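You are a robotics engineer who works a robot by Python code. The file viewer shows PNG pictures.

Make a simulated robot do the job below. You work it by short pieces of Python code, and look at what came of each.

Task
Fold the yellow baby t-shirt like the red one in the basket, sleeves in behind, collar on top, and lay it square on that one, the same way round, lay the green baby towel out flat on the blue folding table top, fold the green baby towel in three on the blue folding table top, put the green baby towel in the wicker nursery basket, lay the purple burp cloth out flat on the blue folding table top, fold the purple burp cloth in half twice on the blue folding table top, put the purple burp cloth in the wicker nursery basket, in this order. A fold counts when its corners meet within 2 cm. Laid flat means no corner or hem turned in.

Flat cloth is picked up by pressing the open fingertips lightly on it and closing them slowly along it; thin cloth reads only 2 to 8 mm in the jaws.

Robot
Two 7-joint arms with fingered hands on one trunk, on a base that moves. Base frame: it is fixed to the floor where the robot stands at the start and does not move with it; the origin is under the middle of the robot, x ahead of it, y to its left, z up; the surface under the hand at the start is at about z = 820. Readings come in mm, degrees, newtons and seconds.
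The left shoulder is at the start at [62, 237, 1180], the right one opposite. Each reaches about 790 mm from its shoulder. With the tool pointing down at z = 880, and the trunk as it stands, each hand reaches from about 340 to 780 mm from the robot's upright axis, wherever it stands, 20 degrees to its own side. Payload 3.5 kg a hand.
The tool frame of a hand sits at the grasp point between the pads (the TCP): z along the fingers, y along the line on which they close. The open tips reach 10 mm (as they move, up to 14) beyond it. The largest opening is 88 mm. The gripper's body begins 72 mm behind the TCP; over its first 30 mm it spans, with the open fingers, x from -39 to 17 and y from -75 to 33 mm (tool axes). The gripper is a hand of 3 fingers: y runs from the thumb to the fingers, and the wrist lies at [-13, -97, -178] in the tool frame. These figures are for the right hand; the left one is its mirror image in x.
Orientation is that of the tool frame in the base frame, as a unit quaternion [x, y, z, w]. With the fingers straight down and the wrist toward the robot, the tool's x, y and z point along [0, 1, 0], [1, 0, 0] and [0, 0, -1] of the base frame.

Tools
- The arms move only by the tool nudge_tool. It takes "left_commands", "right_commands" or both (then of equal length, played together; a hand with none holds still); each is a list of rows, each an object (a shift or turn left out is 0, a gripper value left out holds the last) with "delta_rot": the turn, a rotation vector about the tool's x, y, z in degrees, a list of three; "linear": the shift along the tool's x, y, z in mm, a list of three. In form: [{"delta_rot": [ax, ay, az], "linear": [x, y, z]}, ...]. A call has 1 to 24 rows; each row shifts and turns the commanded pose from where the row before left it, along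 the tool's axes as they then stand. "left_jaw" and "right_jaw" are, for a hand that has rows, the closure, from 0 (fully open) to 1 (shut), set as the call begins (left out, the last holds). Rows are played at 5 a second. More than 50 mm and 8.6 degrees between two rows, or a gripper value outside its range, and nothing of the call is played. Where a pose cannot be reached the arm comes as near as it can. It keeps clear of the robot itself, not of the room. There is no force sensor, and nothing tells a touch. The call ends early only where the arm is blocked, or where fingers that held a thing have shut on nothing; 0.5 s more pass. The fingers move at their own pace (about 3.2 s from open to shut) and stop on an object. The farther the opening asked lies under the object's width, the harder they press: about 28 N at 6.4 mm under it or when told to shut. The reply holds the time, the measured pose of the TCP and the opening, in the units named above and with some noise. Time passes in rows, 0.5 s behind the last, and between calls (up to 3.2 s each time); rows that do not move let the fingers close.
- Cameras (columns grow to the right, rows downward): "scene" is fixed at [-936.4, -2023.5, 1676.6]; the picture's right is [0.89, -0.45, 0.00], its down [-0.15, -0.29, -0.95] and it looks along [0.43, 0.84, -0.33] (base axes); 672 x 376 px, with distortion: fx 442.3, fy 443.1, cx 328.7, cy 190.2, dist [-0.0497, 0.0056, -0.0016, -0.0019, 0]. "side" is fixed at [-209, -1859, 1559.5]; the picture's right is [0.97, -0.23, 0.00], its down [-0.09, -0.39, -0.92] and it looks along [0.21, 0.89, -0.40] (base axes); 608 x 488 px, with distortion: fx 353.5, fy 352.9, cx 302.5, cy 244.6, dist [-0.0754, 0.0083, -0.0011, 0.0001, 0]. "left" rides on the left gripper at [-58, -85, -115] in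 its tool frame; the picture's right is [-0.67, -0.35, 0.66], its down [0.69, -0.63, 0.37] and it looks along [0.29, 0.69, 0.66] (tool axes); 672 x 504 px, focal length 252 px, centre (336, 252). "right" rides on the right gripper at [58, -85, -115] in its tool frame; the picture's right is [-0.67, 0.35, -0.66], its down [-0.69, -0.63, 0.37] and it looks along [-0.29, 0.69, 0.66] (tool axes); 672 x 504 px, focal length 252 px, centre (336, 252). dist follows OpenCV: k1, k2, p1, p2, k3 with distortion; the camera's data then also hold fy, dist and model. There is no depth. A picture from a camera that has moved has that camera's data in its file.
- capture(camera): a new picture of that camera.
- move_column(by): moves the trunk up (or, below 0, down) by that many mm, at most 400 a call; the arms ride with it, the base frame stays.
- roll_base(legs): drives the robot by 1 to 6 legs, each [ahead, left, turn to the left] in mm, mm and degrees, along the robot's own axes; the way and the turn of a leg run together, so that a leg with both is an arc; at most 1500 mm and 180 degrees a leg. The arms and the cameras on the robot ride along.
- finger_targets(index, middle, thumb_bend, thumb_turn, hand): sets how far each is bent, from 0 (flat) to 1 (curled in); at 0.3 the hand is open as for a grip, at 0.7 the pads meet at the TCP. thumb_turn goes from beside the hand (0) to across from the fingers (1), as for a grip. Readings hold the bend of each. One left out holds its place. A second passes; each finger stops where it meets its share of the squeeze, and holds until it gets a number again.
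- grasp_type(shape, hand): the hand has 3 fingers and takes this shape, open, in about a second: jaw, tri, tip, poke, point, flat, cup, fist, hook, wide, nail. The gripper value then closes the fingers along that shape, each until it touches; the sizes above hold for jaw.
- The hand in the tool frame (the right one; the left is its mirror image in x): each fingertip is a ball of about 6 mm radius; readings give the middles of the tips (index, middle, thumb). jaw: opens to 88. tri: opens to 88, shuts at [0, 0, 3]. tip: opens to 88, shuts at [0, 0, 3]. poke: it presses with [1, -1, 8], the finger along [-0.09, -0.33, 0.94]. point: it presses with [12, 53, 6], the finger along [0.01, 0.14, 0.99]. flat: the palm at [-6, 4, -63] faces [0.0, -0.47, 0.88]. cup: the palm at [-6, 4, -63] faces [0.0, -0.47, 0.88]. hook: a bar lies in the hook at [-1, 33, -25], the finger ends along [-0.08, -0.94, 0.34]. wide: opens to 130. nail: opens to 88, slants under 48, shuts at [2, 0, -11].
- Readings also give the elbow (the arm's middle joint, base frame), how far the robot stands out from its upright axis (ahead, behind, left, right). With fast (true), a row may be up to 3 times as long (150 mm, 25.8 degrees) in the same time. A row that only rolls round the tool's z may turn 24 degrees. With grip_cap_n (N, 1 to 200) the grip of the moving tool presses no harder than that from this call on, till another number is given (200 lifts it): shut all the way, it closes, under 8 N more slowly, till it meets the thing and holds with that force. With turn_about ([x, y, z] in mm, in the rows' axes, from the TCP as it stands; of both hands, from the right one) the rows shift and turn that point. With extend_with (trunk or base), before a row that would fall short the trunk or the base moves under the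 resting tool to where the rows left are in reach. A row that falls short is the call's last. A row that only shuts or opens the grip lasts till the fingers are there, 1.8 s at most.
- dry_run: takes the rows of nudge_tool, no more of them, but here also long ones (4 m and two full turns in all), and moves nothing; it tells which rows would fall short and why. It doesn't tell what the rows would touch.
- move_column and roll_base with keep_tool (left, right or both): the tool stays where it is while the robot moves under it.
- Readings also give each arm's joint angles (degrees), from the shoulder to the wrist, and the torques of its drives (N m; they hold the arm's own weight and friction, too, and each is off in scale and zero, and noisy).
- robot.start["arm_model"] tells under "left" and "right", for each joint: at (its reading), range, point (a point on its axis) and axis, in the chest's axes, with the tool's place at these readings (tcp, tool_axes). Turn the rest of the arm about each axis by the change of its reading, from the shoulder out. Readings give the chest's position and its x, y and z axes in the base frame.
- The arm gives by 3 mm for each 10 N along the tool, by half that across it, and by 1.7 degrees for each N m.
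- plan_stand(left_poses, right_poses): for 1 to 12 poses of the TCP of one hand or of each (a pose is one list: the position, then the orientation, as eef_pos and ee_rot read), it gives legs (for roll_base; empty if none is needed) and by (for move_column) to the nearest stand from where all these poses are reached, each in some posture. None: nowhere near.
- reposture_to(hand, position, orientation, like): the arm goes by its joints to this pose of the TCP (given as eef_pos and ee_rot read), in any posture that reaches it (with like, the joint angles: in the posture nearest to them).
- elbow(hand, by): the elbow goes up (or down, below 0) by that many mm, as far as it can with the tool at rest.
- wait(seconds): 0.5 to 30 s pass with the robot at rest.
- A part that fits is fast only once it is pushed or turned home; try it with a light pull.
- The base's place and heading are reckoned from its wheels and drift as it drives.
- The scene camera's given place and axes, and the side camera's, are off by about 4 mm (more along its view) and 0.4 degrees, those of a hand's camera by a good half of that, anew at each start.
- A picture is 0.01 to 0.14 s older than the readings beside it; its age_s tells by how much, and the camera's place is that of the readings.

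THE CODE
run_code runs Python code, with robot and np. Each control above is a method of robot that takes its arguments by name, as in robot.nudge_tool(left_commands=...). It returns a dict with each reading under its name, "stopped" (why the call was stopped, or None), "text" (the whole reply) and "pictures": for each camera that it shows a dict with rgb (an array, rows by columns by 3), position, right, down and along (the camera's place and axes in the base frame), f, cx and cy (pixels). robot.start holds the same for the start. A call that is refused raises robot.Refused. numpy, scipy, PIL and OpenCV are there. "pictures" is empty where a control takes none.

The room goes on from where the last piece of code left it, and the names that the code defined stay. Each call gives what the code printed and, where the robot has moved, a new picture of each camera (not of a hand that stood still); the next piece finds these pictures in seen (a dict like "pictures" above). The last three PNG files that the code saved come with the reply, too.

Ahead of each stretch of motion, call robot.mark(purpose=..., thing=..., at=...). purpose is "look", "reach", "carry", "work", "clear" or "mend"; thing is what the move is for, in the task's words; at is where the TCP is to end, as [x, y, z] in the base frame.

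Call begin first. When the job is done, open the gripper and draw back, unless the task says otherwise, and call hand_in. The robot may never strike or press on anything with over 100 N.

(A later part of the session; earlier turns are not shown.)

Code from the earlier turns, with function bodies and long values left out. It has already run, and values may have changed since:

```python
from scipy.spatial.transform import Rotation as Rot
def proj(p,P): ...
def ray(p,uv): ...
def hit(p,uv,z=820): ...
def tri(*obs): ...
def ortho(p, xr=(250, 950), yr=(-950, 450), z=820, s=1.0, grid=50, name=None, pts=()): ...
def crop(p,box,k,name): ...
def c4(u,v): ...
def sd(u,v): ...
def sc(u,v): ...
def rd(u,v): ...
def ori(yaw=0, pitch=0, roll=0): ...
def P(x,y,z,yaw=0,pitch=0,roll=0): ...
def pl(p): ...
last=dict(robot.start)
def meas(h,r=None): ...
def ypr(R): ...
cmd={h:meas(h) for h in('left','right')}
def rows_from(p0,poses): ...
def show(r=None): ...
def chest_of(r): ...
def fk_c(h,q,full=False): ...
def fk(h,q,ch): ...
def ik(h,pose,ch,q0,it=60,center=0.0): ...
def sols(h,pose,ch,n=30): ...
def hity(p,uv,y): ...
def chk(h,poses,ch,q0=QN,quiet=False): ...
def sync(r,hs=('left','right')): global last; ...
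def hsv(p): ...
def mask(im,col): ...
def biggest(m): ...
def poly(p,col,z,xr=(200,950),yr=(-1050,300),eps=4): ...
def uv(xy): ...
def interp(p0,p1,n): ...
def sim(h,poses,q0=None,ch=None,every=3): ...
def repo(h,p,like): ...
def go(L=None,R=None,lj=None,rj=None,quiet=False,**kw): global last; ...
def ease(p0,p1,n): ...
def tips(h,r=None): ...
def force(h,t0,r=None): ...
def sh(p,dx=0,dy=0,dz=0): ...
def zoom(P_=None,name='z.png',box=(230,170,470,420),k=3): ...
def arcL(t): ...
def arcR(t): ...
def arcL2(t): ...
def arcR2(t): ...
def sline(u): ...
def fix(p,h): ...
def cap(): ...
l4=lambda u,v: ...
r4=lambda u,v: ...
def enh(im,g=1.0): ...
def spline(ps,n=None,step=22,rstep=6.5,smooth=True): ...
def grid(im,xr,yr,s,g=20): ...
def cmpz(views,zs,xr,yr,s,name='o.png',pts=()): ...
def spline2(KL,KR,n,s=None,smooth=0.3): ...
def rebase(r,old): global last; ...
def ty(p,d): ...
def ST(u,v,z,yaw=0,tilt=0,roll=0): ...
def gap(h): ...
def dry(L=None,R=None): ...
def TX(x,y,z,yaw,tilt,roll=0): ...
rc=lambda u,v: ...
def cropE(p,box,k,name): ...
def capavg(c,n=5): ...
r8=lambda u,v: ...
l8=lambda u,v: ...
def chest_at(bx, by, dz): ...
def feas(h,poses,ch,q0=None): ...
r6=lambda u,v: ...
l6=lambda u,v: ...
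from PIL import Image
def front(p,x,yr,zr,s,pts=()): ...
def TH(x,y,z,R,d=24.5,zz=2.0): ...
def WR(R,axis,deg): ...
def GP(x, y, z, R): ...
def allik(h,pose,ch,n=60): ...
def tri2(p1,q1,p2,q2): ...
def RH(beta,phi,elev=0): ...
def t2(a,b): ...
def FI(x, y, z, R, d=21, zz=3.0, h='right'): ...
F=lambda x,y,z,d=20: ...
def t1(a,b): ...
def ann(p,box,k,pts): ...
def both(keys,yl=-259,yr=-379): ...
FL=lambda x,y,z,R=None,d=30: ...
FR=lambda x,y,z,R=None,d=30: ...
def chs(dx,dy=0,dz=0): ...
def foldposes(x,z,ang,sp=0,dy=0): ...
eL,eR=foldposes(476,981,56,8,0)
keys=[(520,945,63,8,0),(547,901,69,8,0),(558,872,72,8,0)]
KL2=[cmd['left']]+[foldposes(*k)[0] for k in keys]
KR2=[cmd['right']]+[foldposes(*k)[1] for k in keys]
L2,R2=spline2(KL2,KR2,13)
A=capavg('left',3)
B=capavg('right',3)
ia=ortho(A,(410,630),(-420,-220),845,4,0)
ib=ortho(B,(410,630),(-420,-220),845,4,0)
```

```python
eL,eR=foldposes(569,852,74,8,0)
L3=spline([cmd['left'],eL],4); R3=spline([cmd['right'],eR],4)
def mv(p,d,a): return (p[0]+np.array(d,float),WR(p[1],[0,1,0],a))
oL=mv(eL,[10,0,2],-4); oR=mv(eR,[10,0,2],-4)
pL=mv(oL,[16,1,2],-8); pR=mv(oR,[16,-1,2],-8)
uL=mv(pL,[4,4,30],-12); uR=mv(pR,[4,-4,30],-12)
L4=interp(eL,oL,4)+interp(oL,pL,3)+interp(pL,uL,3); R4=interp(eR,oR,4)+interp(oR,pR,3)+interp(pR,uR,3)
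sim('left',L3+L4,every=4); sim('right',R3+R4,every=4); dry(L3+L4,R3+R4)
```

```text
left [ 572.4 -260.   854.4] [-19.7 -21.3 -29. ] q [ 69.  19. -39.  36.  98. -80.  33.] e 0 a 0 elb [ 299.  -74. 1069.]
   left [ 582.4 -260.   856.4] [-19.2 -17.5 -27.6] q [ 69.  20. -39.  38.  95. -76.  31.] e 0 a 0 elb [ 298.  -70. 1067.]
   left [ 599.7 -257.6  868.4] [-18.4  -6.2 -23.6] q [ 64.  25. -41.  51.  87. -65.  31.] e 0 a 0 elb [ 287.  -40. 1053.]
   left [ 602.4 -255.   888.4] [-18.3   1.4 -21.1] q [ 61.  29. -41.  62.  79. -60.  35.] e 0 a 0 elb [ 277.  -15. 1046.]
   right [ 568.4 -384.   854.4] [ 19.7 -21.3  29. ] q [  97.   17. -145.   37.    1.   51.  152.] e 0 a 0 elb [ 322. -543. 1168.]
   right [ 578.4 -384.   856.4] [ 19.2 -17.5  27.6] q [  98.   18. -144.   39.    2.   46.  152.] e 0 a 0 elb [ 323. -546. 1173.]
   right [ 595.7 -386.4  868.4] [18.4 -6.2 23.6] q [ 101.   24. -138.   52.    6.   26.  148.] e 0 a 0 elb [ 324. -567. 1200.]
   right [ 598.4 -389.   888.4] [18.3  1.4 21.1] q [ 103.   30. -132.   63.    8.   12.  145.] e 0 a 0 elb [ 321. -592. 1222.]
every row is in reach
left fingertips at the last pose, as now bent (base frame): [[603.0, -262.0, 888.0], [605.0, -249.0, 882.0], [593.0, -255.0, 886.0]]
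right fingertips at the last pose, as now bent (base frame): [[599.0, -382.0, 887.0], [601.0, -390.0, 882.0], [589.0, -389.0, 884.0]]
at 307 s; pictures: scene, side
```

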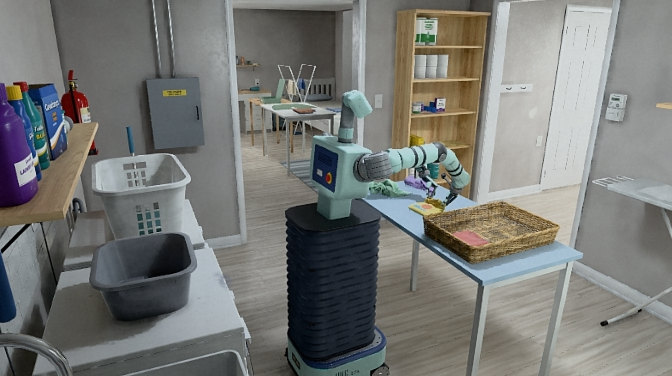

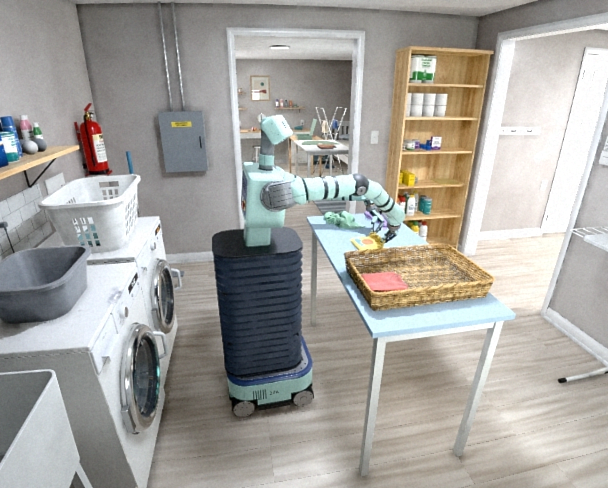

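```python
r=go(L3,R3,quiet=True)
robot.mark(purpose='clear',thing='yellow baby t-shirt',at=[602,-255,888])
r=go(L4,R4,lj=0.68,rj=0.68)
A=capavg('left',3); B=capavg('right',3); S=capavg('side',4)
Image.fromarray(A['rgb']).resize((1344,1008),Image.LANCZOS).save('a.png')
Image.fromarray(B['rgb']).resize((1344,1008),Image.LANCZOS).save('b.png')
ia=ortho(A,(410,630),(-420,-220),845,4,0); ib=ortho(B,(410,630),(-420,-220),845,4,0)
Image.fromarray(np.hstack([grid(ia,(410,630),(-420,-220),4),grid(ib,(410,630),(-420,-220),4)])).save('o.png')
```

```text
t 314.3 stopped None base [-43.2, -334.9, -0.1] chest [-37.1, -331.2, 1176.4]
  left [ 602.7 -255.3  888.2] [-18.6   1.6 -20.9] err [ 0.3 -0.3 -0.2] w 28.8 q [ 61.  29. -40.  64.  79. -61.  35.] elb [274.0, -14.0, 1044.0]
  right [ 597.1 -389.1  888.5] [18.4  1.4 21.2] err [-1.3 -0.1  0.1] w 27.8 q [ 102.   32. -129.   65.   -7.   11.  157.] elb [318.0, -603.0, 1222.0]
at 314 s; pictures: scene, right, left, side, a.png, b.png, o.png
```

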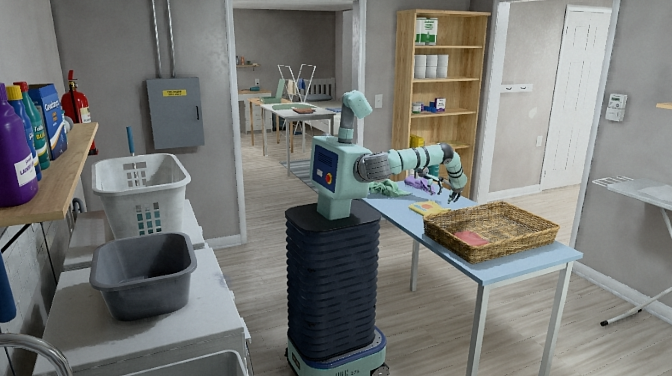

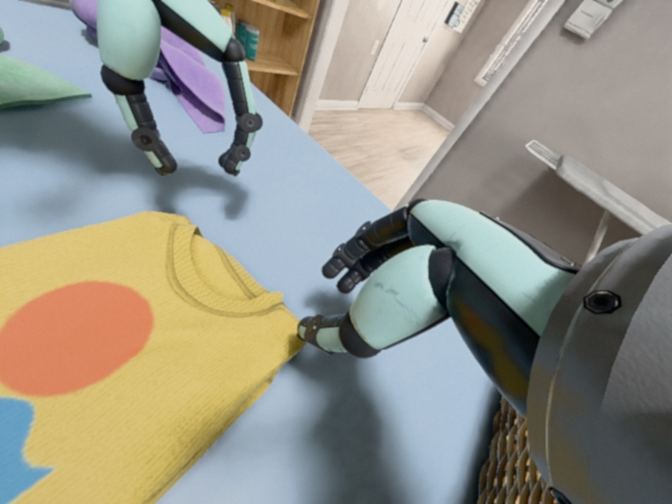

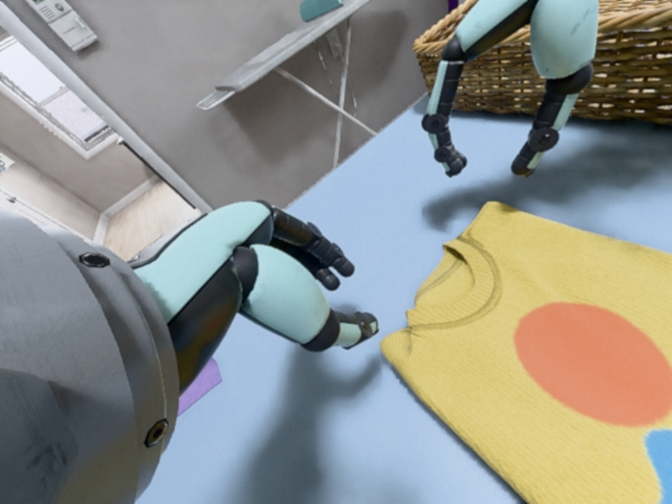

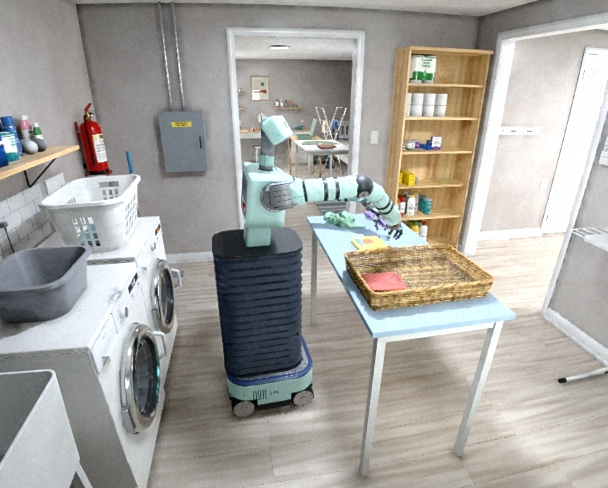

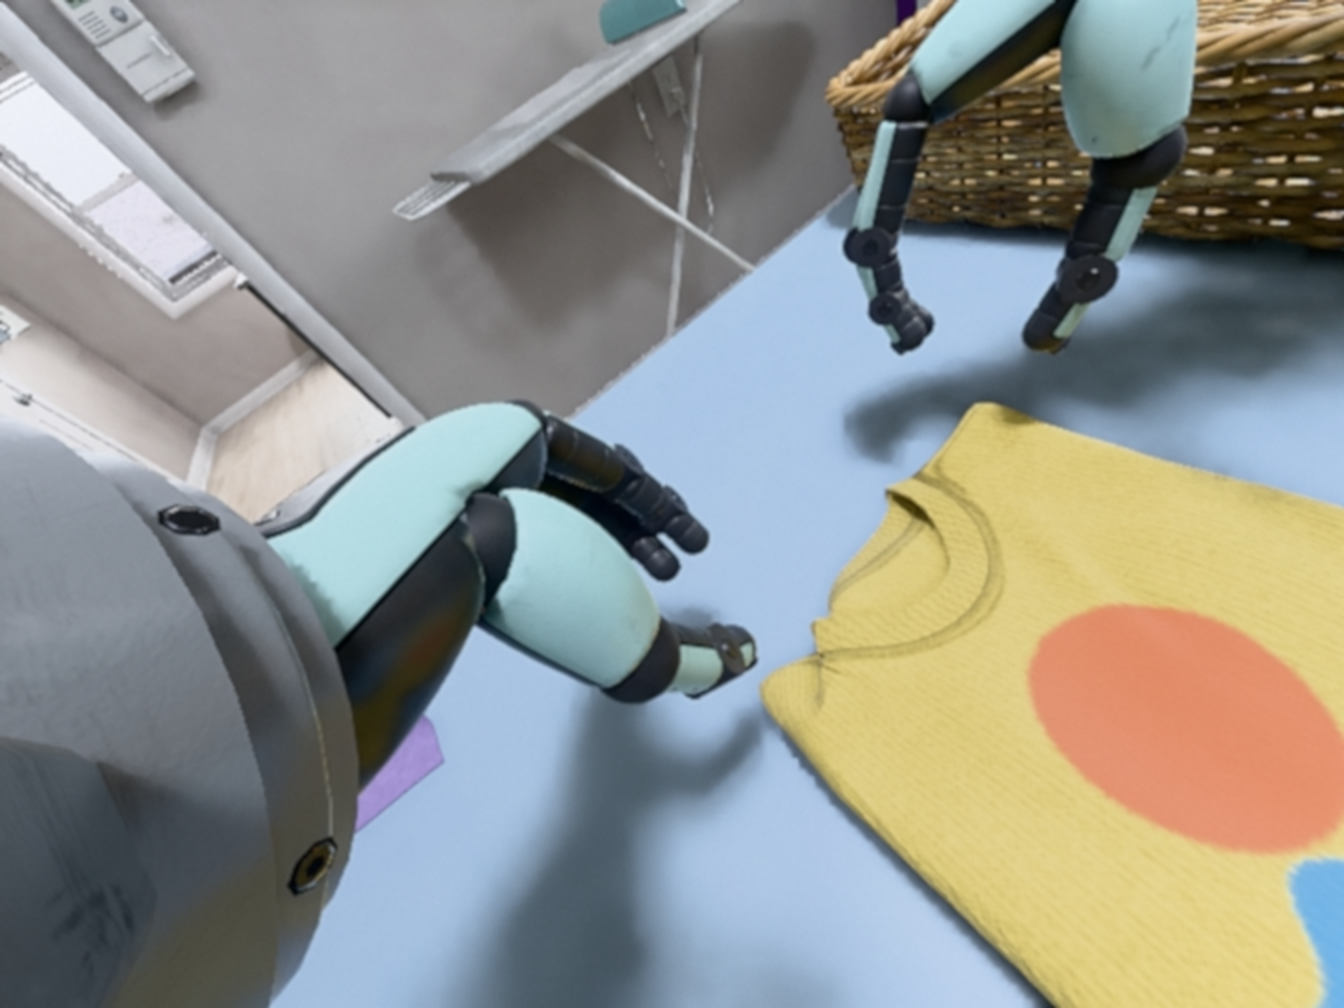

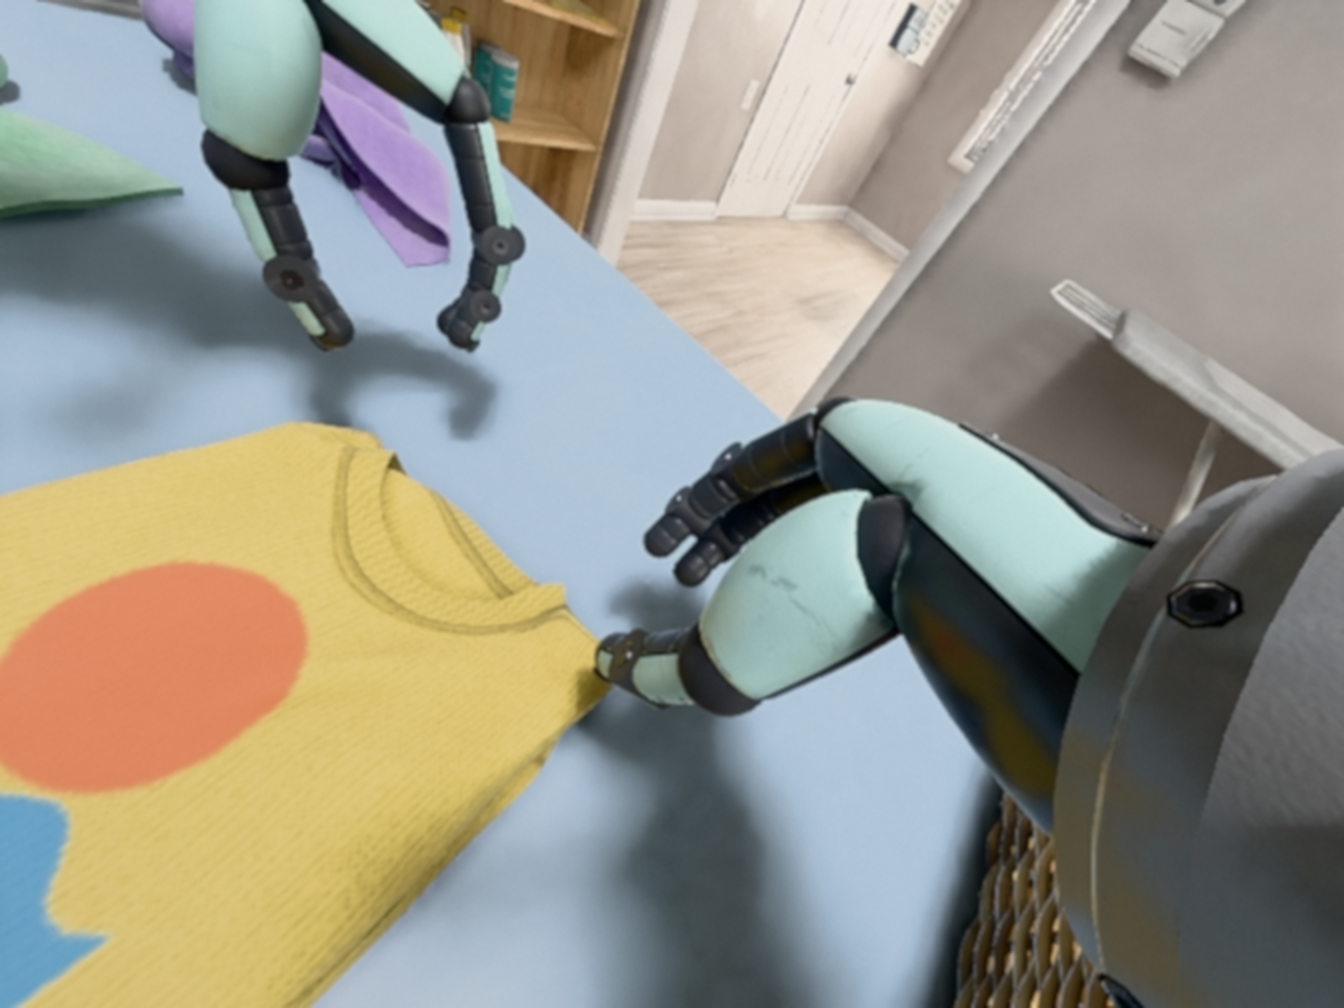

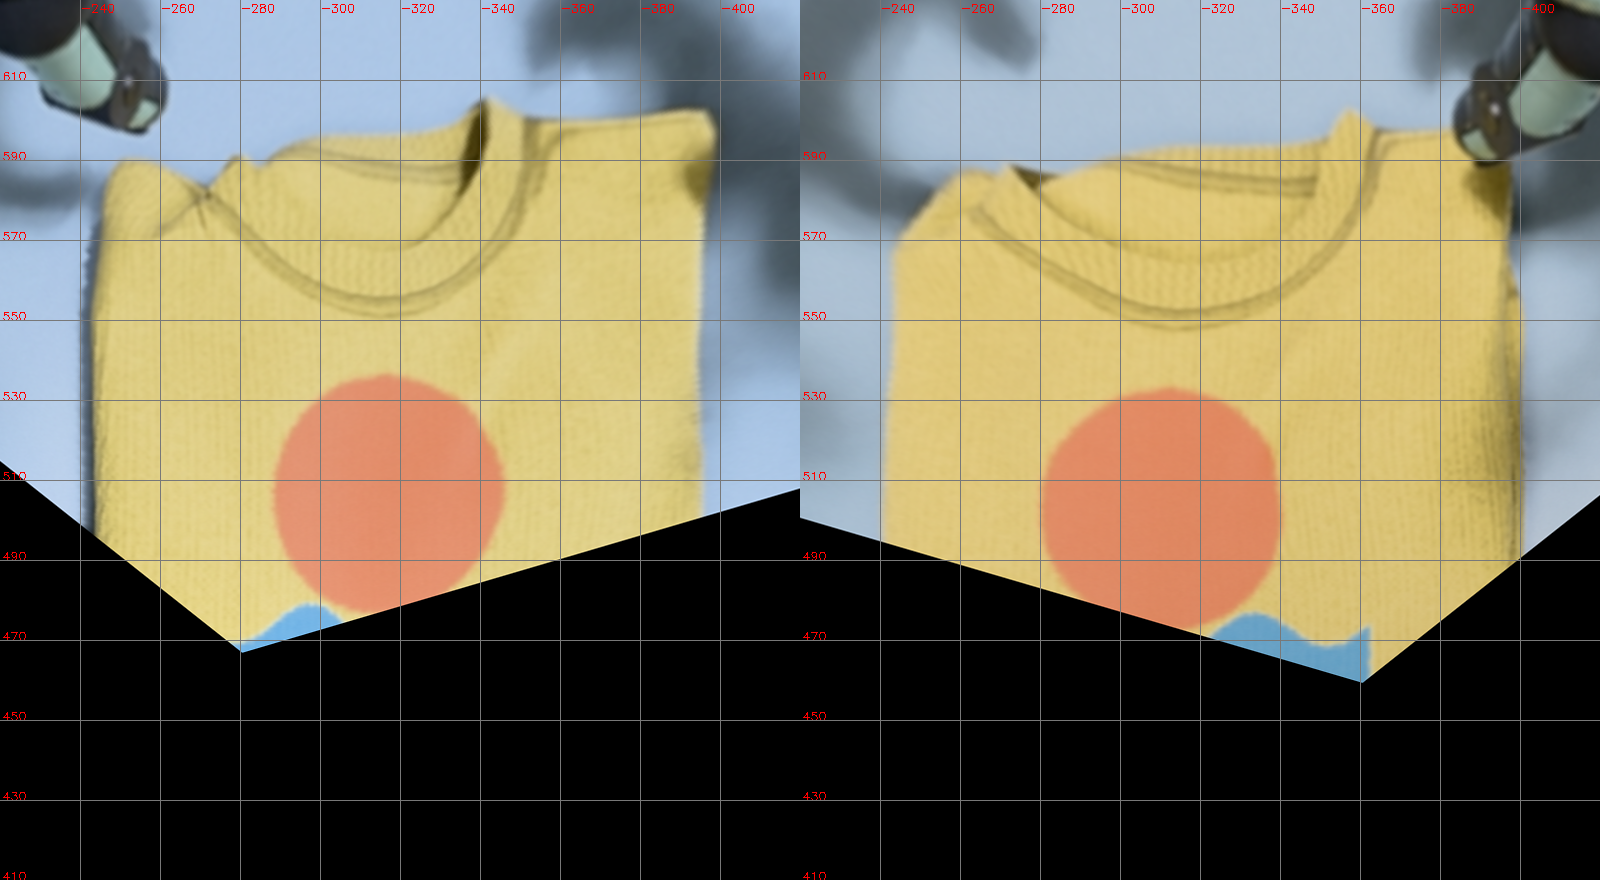

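```python
def SP(h,fx,fy,fz,yaw,pitch,d):
    # pose from the fingertips' middle
    return FI(fx,fy,fz,ori(yaw,pitch,0),d=d,zz=3.0,h=h)
yl,yr_=-80,72
sL=SP('left',556,-282,832.5,yl,8.5,24); sR=SP('right',561,-364,832.5,yr_,8.5,24)
print(sL[0],sR[0], 'thumbs', sL[0]+sL[1].apply([0,-24.5,2]), sR[0]+sR[1].apply([0,-24.5,2]))
hL=sh(sL,0,2,42); hR=sh(sR,0,-2,42)
KL=[cmd['left'],P(580,-250,900,-50,6,-10),hL]; KR=[cmd['right'],P(580,-394,900,45,6,10),hR]
L5,R5=spline2(KL,KR,12)
qL=sim('left',L5+[sL],every=4); qR=sim('right',R5+[sR],every=4)
print(last['stands out'], last["right joints allow a turn about the tool's z of"], last["left joints allow a turn about the tool's z of"])
```

```text
[ 549.8 -258.5  831.9] [ 551.6 -386.4  831.9] thumbs [ 545.7 -235.   826.3] [ 544.2 -409.1  826.3]
   left [ 590.2 -250.7  899. ] [-37.1   4.9 -14.8] q [ 62.  30. -38.  62.  91. -65.  10.] e 0 a 0 elb [ 279.  -12. 1049.]
   left [ 570.6 -250.9  896.1] [-60.4   7.5  -6.7] q [ 61.  29. -36.  60. 102. -73. -16.] e 0 a 0 elb [ 278.  -15. 1046.]
   left [ 549.8 -256.5  873.9] [-80.    8.5   0. ] q [ 60.  26. -34.  57. 109. -80. -37.] e 0 a 0 elb [ 275.  -25. 1036.]
   left [ 549.8 -258.5  831.9] [-80.    8.5   0. ] q [ 59.  22. -34.  50. 107. -77. -45.] e 0 a 0 elb [ 272.  -41. 1023.]
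   right [ 588.7 -393.3  899. ] [34.1  4.8 14.7] q [  99.   35. -121.   64.  -16.   18.  141.] e 0 a 0 elb [ 318. -621. 1214.]
   right [ 571.5 -393.2  896.1] [54.4  7.4  6.7] q [  95.   38. -112.   64.  -25.   27.  119.] e 0 a 0 elb [ 315. -638. 1198.]
   right [ 551.6 -388.4  873.9] [72.   8.5  0. ] q [  89.   38. -105.   63.  -31.   35.   99.] e 0 a 0 elb [ 312. -645. 1171.]
   right [ 551.6 -386.4  831.9] [72.   8.5  0. ] q [  84.   34. -103.   57.  -31.   35.   95.] e 0 a 0 elb [ 311. -633. 1137.]
[700.0, 240.0, 400.0, 340.0] [10.0, -40.0] [40.0, -80.0]
at 314 s; pictures: none, as the robot has not moved
```

```python
robot.mark(purpose='reach',thing='folded yellow baby t-shirt, both sides near the open end',at=[550,-258,832])
r=go(L5,R5,lj=0.585,rj=0.585)
A=capavg('left',4); B=capavg('right',4)
Image.fromarray(A['rgb']).resize((1344,1008),Image.LANCZOS).save('a.png')
Image.fromarray(B['rgb']).resize((1344,1008),Image.LANCZOS).save('b.png')
ia=ortho(A,(410,630),(-420,-220),830,4,0); ib=ortho(B,(410,630),(-420,-220),830,4,0)
Image.fromarray(np.hstack([grid(ia,(410,630),(-420,-220),4),grid(ib,(410,630),(-420,-220),4)])).save('o.png')
print(A['position'],B['position'])
```

```text
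t 317.3 stopped None base [-43.2, -334.9, -0.1] chest [-37.2, -331.4, 1176.4]
  left [ 550.1 -257.5  873.7] [-80.    8.3  -0.1] err [ 0.3 -1.  -0.2] w 35.2 q [ 59.  26. -33.  58. 108. -81. -36.] elb [272.0, -25.0, 1035.0]
  right [ 550.4 -388.1  874. ] [72.   8.5 -0.1] err [-1.2  0.3  0.1] w 34.0 q [  90.   38. -106.   65.  -30.   33.   99.] elb [310.0, -648.0, 1177.0]
[ 477.9 -167.6  976.1] [ 463.4 -466.3  974.3]
at 317 s; pictures: scene, right, left, side, a.png, b.png, o.png
```

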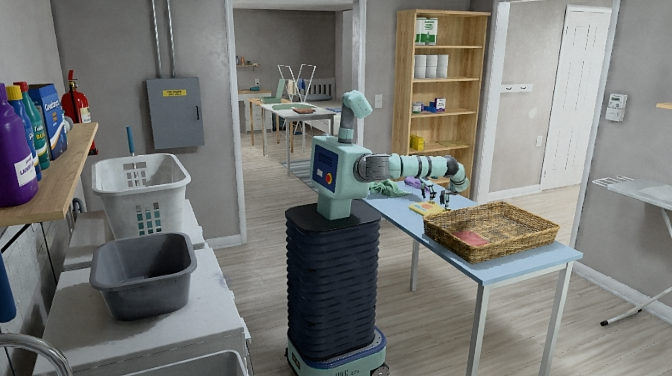

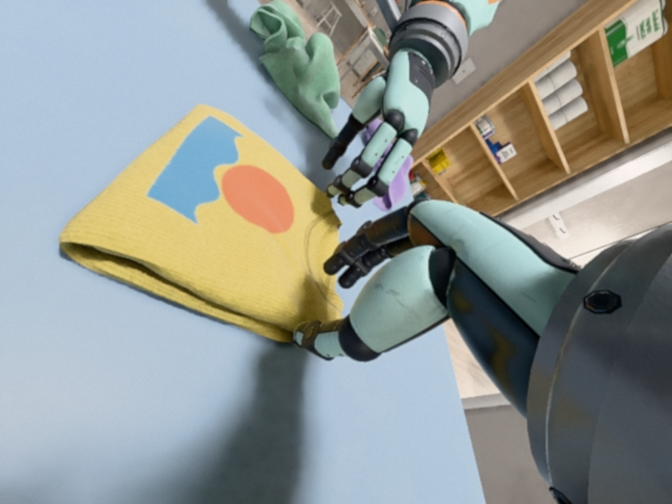

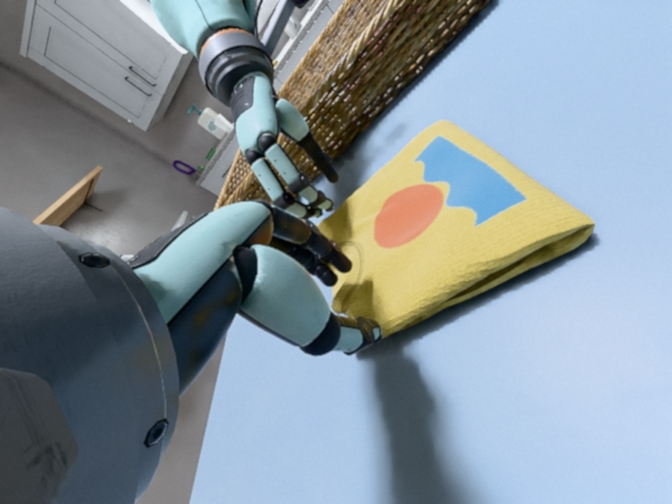

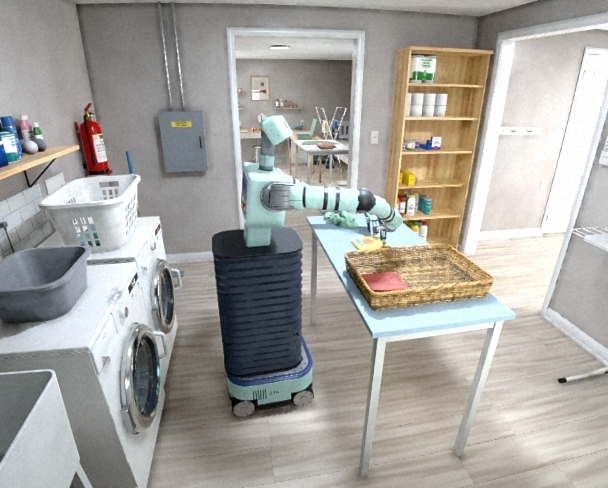

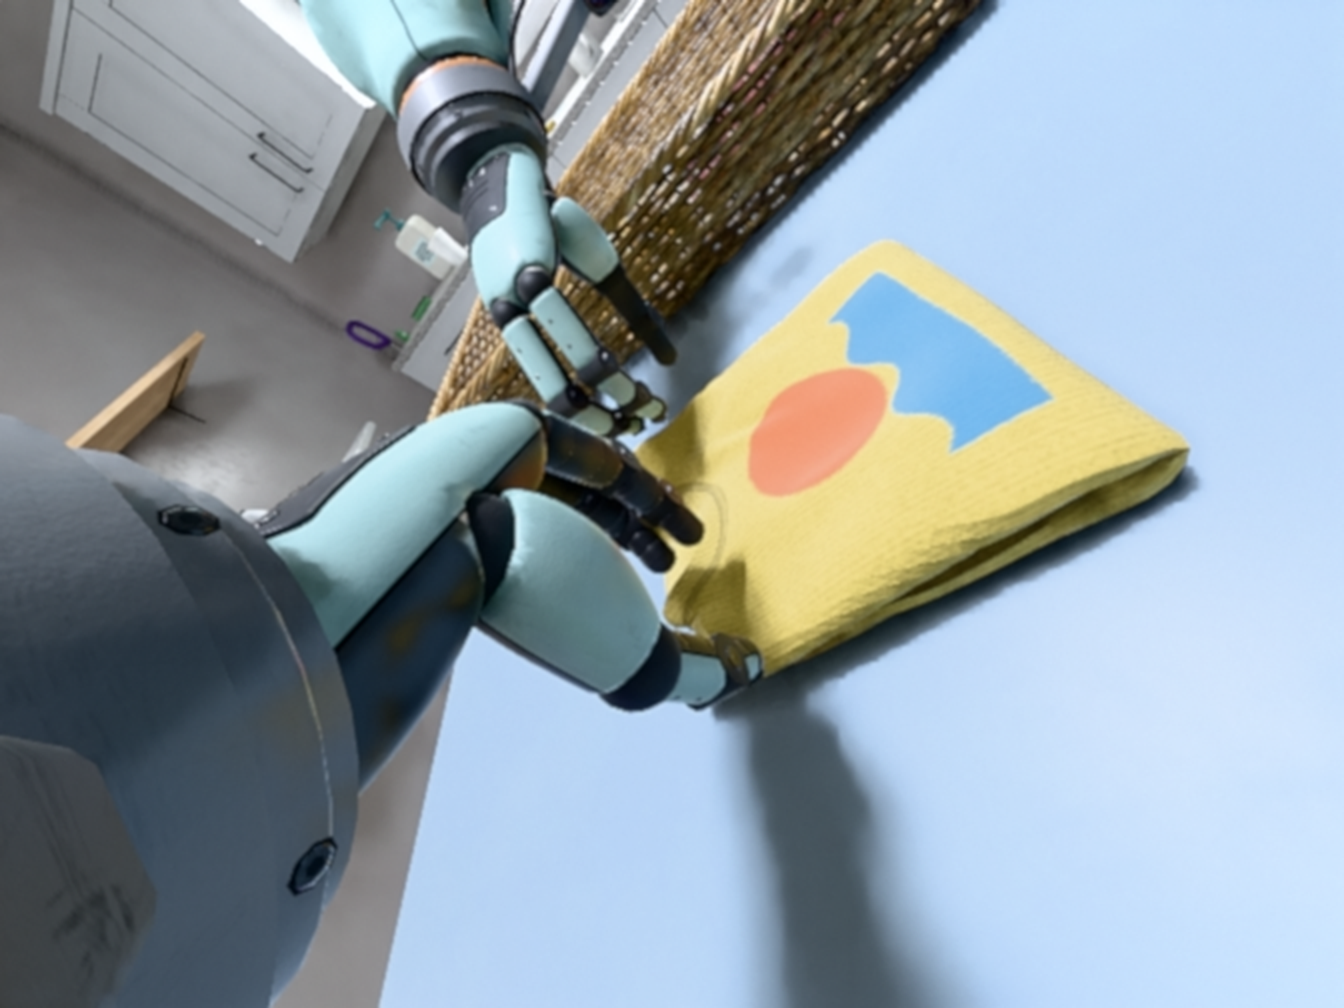

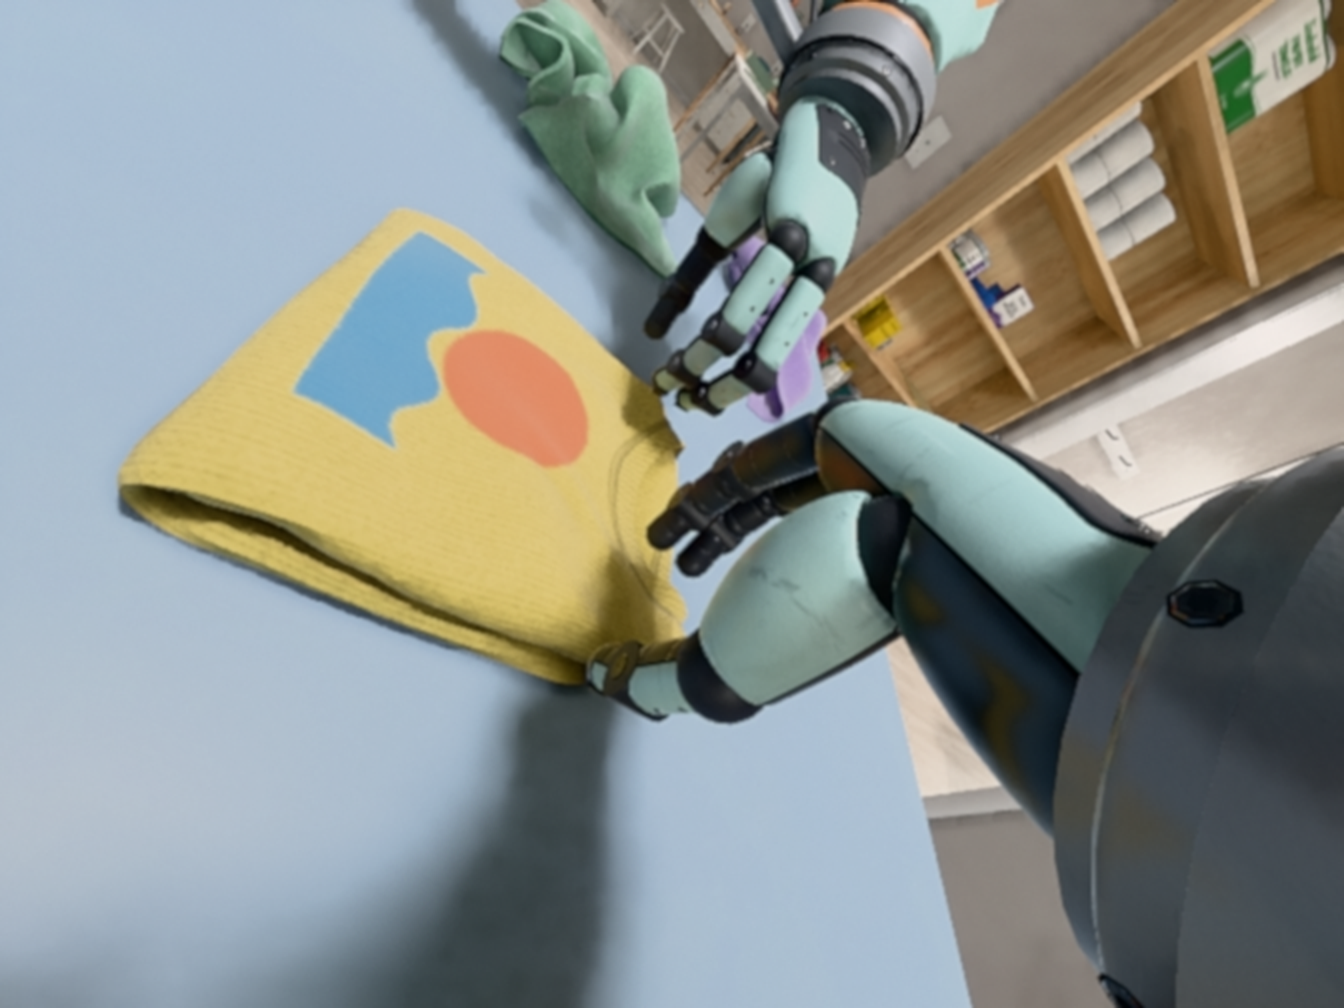

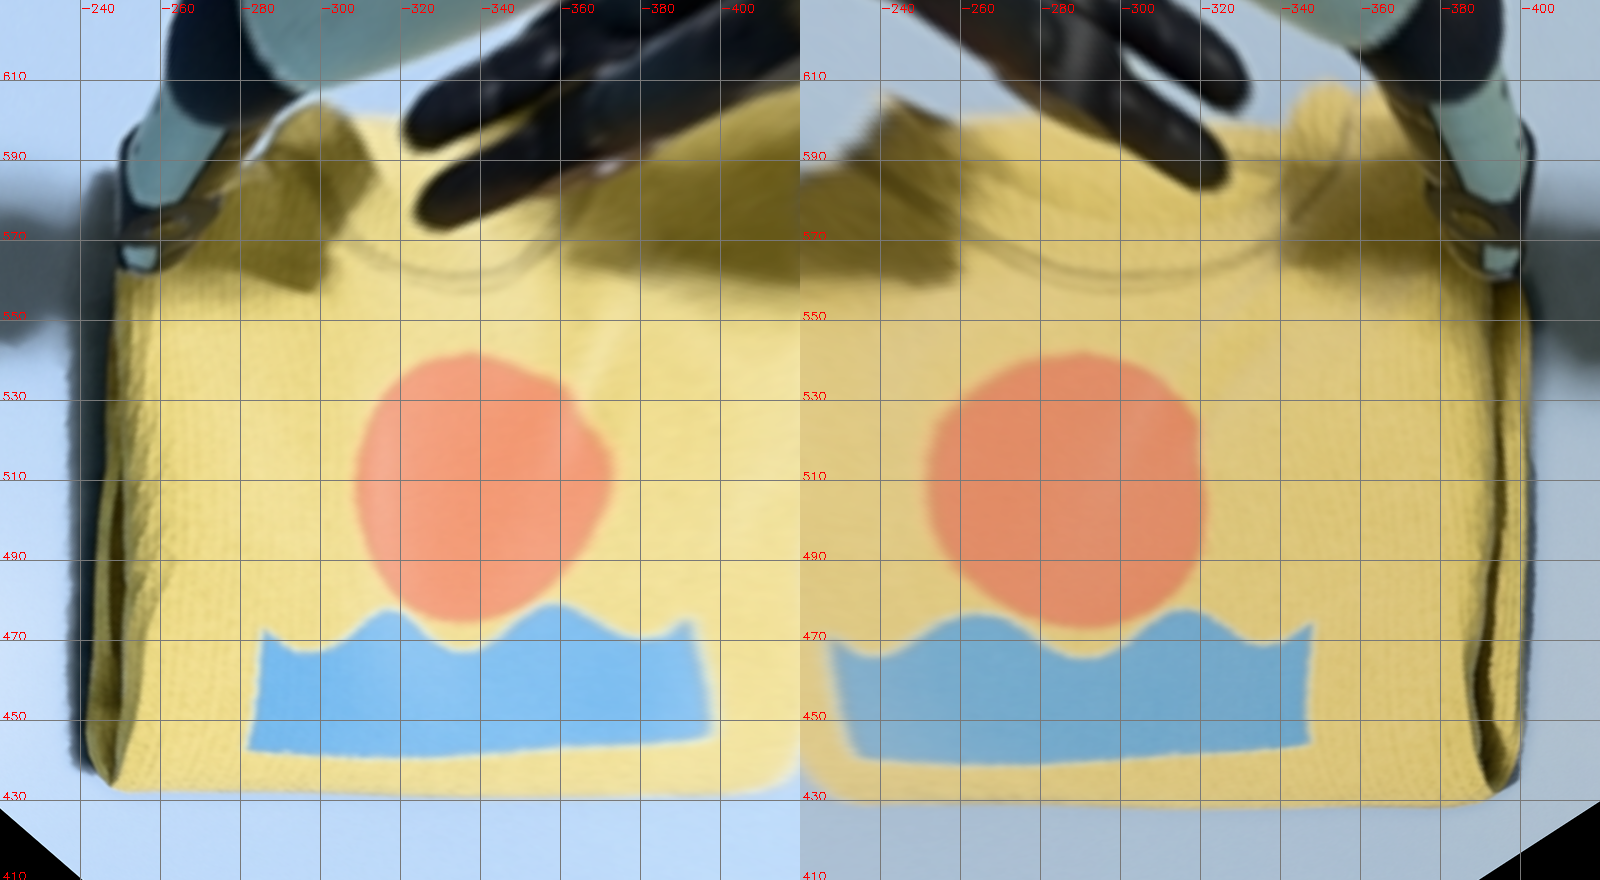

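```python
sL=SP('left',554,-282.5,832.8,yl,8.5,24); sR=SP('right',560,-365.5,832.8,yr_,8.5,24)
r=go(spline([cmd['left'],sL],6),spline([cmd['right'],sR],6),quiet=True)
show()
print(tips('left').round(1),tips('right').round(1))
ds=[23,20.5,18,15.5,13.2,11.5,10.5,10,10,10]
pts=[np.degrees(np.arcsin(7.0/(2*d))) for d in ds]
CL=[SP('left',554,-282.5,832.8,yl,p,d) for d,p in zip(ds,pts)]; CR=[SP('right',560,-365.5,832.8,yr_,p,d) for d,p in zip(ds,pts)]
r=go(CL,CR,lj=1.0,rj=1.0,grip_cap_n=14)
print(gap('left'),gap('right')); print(tips('left').round(1),tips('right').round(1))
A=capavg('left',3); B=capavg('right',3)
Image.fromarray(A['rgb']).resize((1344,1008),Image.LANCZOS).save('a.png')
Image.fromarray(B['rgb']).resize((1344,1008),Image.LANCZOS).save('b.png')
```

```text
t 318.9 stopped None base [-43.2, -334.9, -0.1] chest [-38.5, -331.4, 1176.6]
  left [ 548.  -259.7  834.5] [-80.    8.5  -0.1] err [ 0.2 -0.7  2.3] w 35.2 q [ 58.  23. -33.  52. 107. -78. -43.] elb [268.0, -39.0, 1022.0]
  right [ 548.9 -387.3  834.1] [72.   8.7 -0.1] err [-1.7  0.6  1.9] w 35.5 q [  85.   35. -104.   59.  -30.   33.   95.] elb [310.0, -639.0, 1144.0]
[[ 546.8 -284.   834.8]
 [ 562.4 -282.3  835.2]
 [ 543.9 -236.4  828.7]] [[ 552.  -362.1  834.4]
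 [ 565.  -368.   834.4]
 [ 541.  -408.6  827.2]]
t 321.4 stopped None base [-43.2, -334.9, -0.1] chest [-39.4, -331.5, 1176.5]
  left [ 550.5 -272.8  835.8] [-80.3  20.7   0.3] err [ 0.3 -0.2  3.7] w 0.0 q [ 55.  20. -26.  48. 114. -76. -55.] elb [259.0, -46.0, 1006.0]
  right [ 553.9 -374.4  834.7] [72.3 20.8 -0.3] err [-1.   0.4  2.6] w 0.0 q [ 75.  35. -90.  56. -26.  36.  80.] elb [296.0, -653.0, 1100.0]
15.4 13.6
[[ 544.8 -278.8  834.4]
 [ 562.9 -278.9  833.7]
 [ 550.2 -264.5  829.2]] [[ 548.3 -366.   832.5]
 [ 564.1 -370.8  832.9]
 [ 552.2 -381.   829.1]]
at 321 s; pictures: scene, right, left, side, a.png, b.png
```

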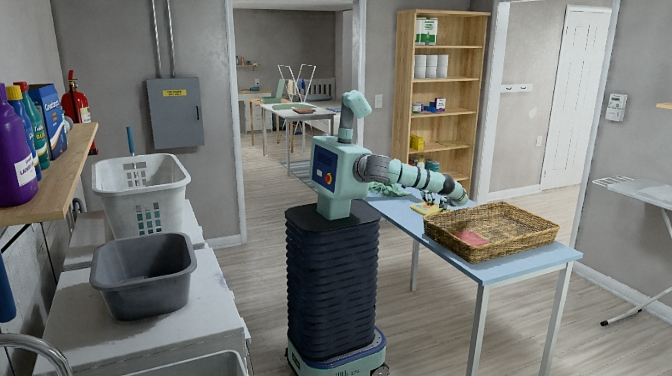

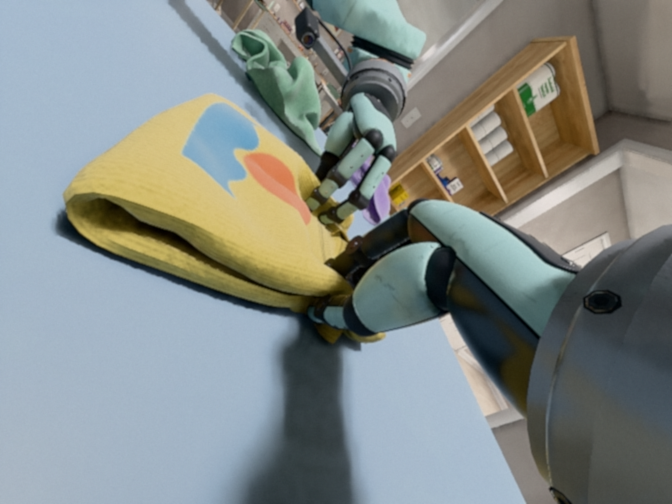

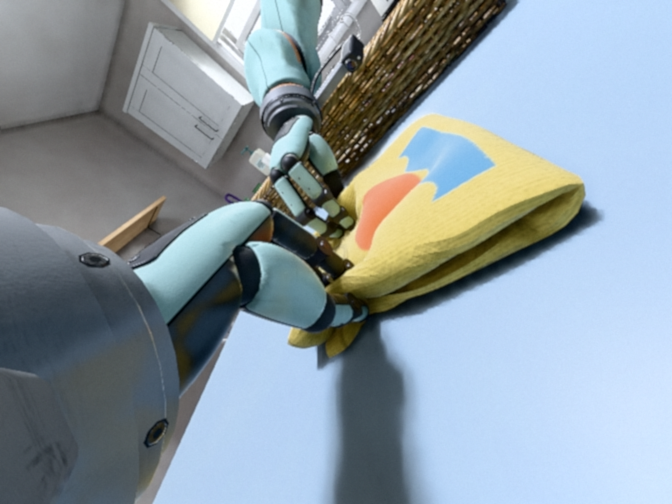

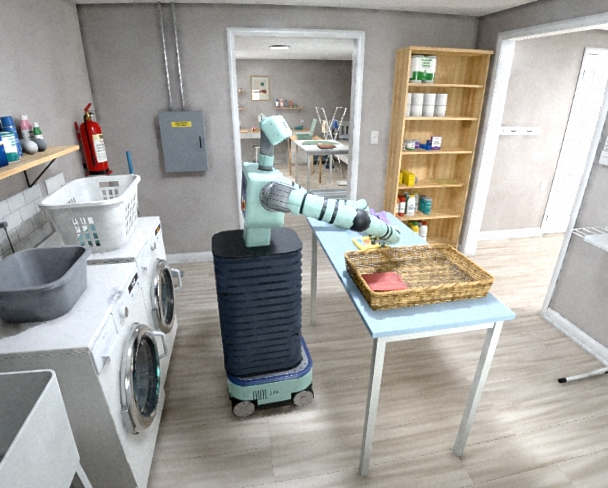

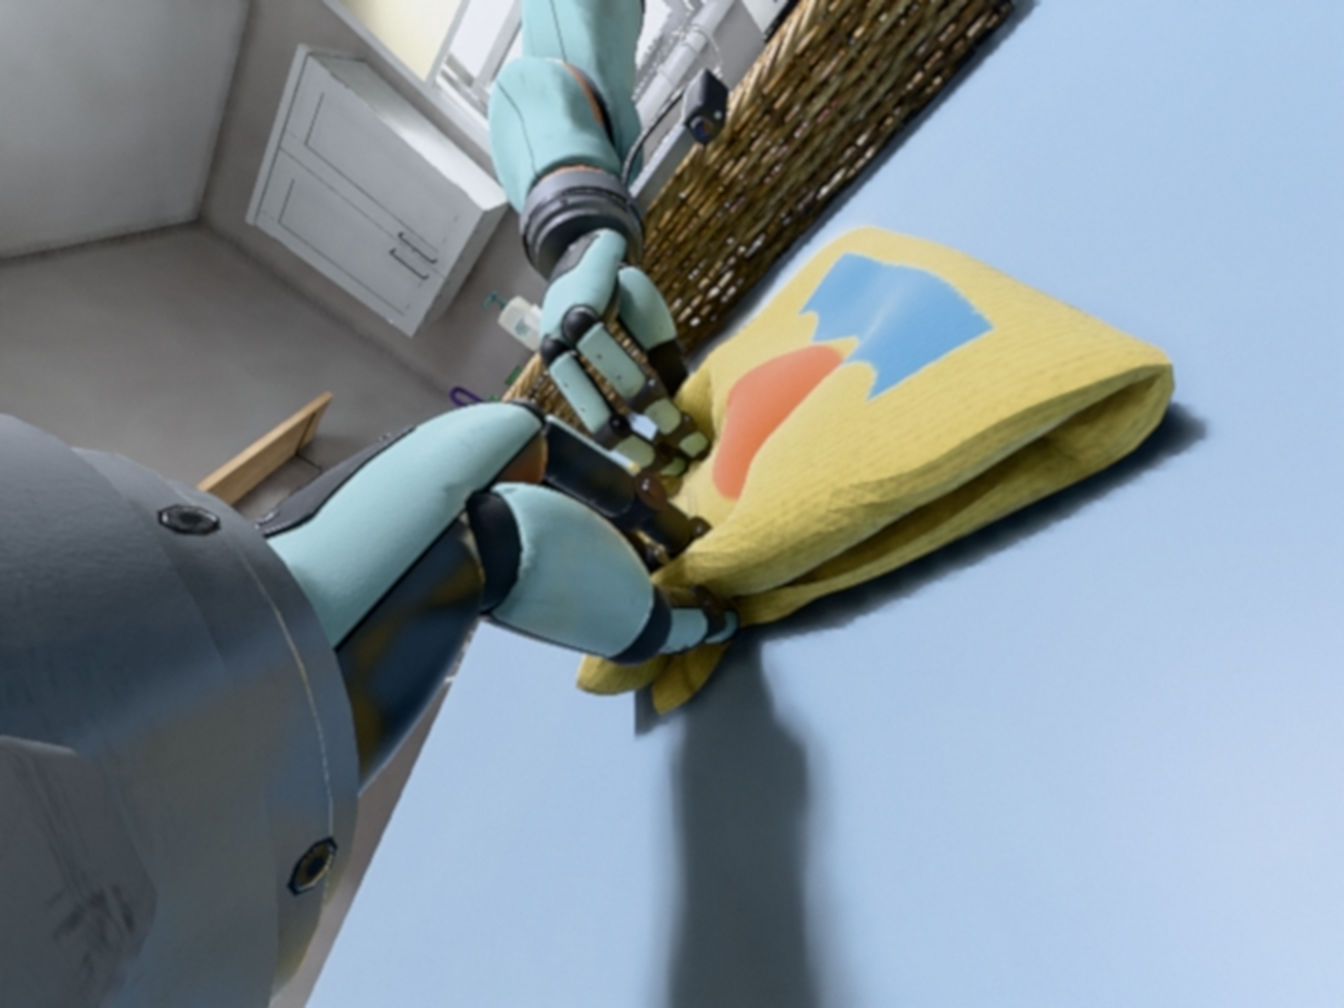

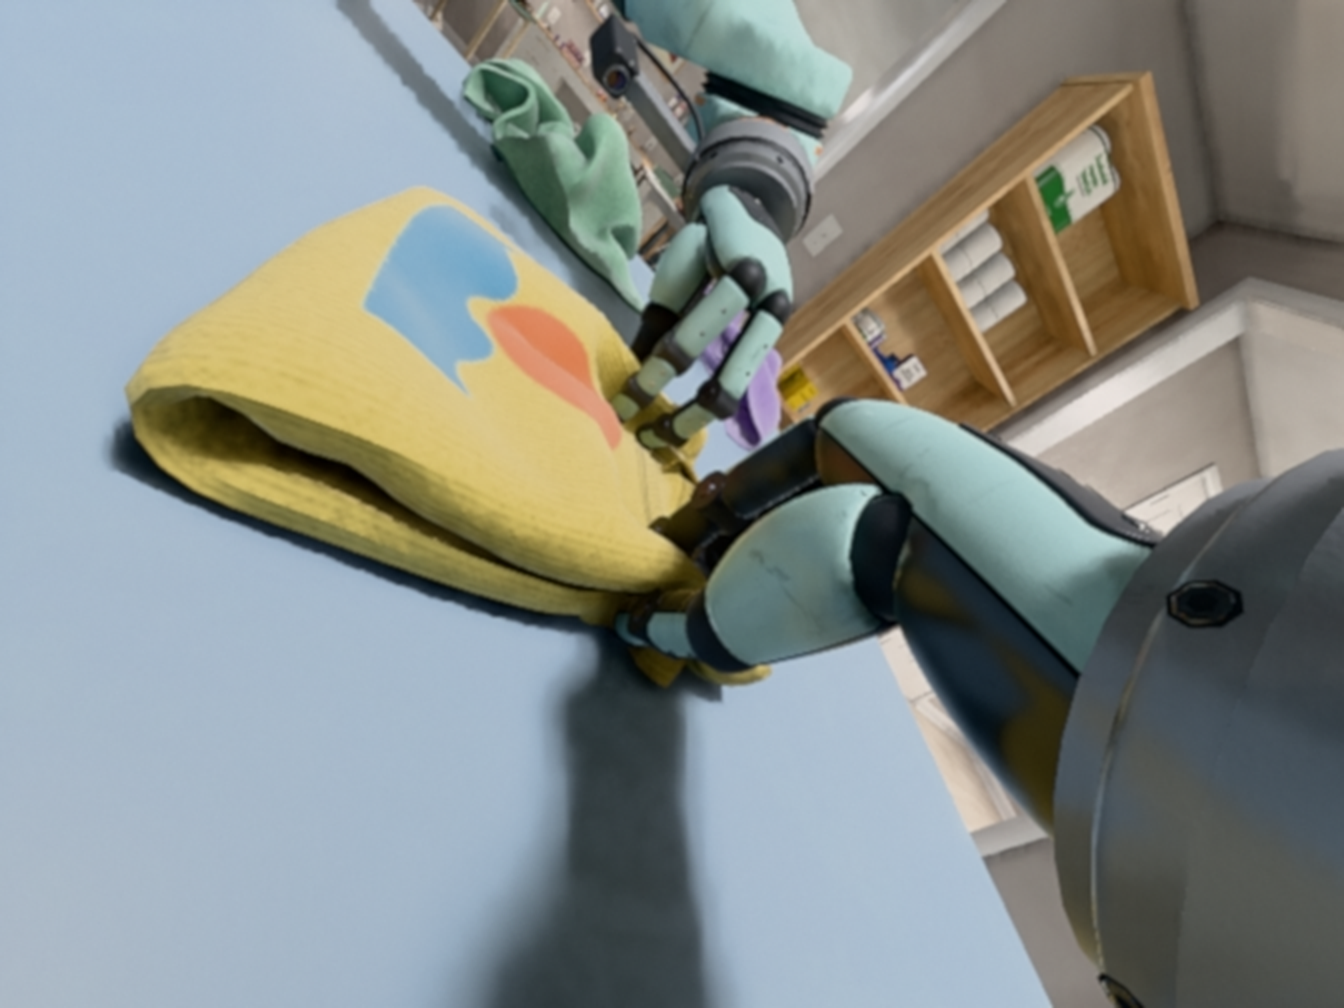

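```python
gL=cmd['left']; gR=cmd['right']
cen=(gL[0]+gR[0])/2; print(cen)
def packet(c,tilt=0,yaw=0,dp=0):
    # both hands carried rigidly: centre c, tilt (far end up), yaw; dp: less pitch of each hand
    W=Rot.from_euler('z',yaw,degrees=True)*Rot.from_euler('y',-tilt,degrees=True)
    out=[]
    for g in (gL,gR):
        Rg=g[1]*Rot.from_euler('x',dp,degrees=True)
        out.append((np.array(c,float)+W.apply(g[0]-cen),W*Rg))
    return out
print(ypr(packet(cen,0,0,10)[0][1]))
robot.mark(purpose='carry',thing='folded yellow baby t-shirt onto the red one in the basket',at=[440,-660,858])
e=packet(cen+[-6,0,50],12)
r=go(spline([gL,e[0]],7),spline([gR,e[1]],7))
print(gap('left'),gap('right'))
A=capavg('left',3); B=capavg('right',3); S=capavg('side',4)
Image.fromarray(A['rgb']).resize((1344,1008),Image.LANCZOS).save('a.png')
Image.fromarray(B['rgb']).resize((1344,1008),Image.LANCZOS).save('b.png')
cropE(S,(300,190,420,270),9,'s.png')
```

```text
[ 552.6 -323.7  832.1]
[-80.   10.5  -0. ]
t 323.5 stopped None base [-43.2, -334.9, -0.1] chest [-37.4, -331.6, 1176.4]
  left [ 544.1 -272.9  882.2] [-84.8  22.3  12.6] err [-0.2 -0.3  0.6] w 0.0 q [ 48.  26. -25.  70. 106. -70. -52.] elb [235.0, -9.0, 990.0]
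  right [ 548.2 -374.5  882.8] [ 77.   23.7 -12.3] err [-0.6  0.3  0.2] w 0.0 q [ 76.  45. -88.  76. -26.  20.  81.] elb [286.0, -696.0, 1127.0]
15.3 13.7
at 324 s; pictures: scene, right, left, side, a.png, b.png, s.png
```

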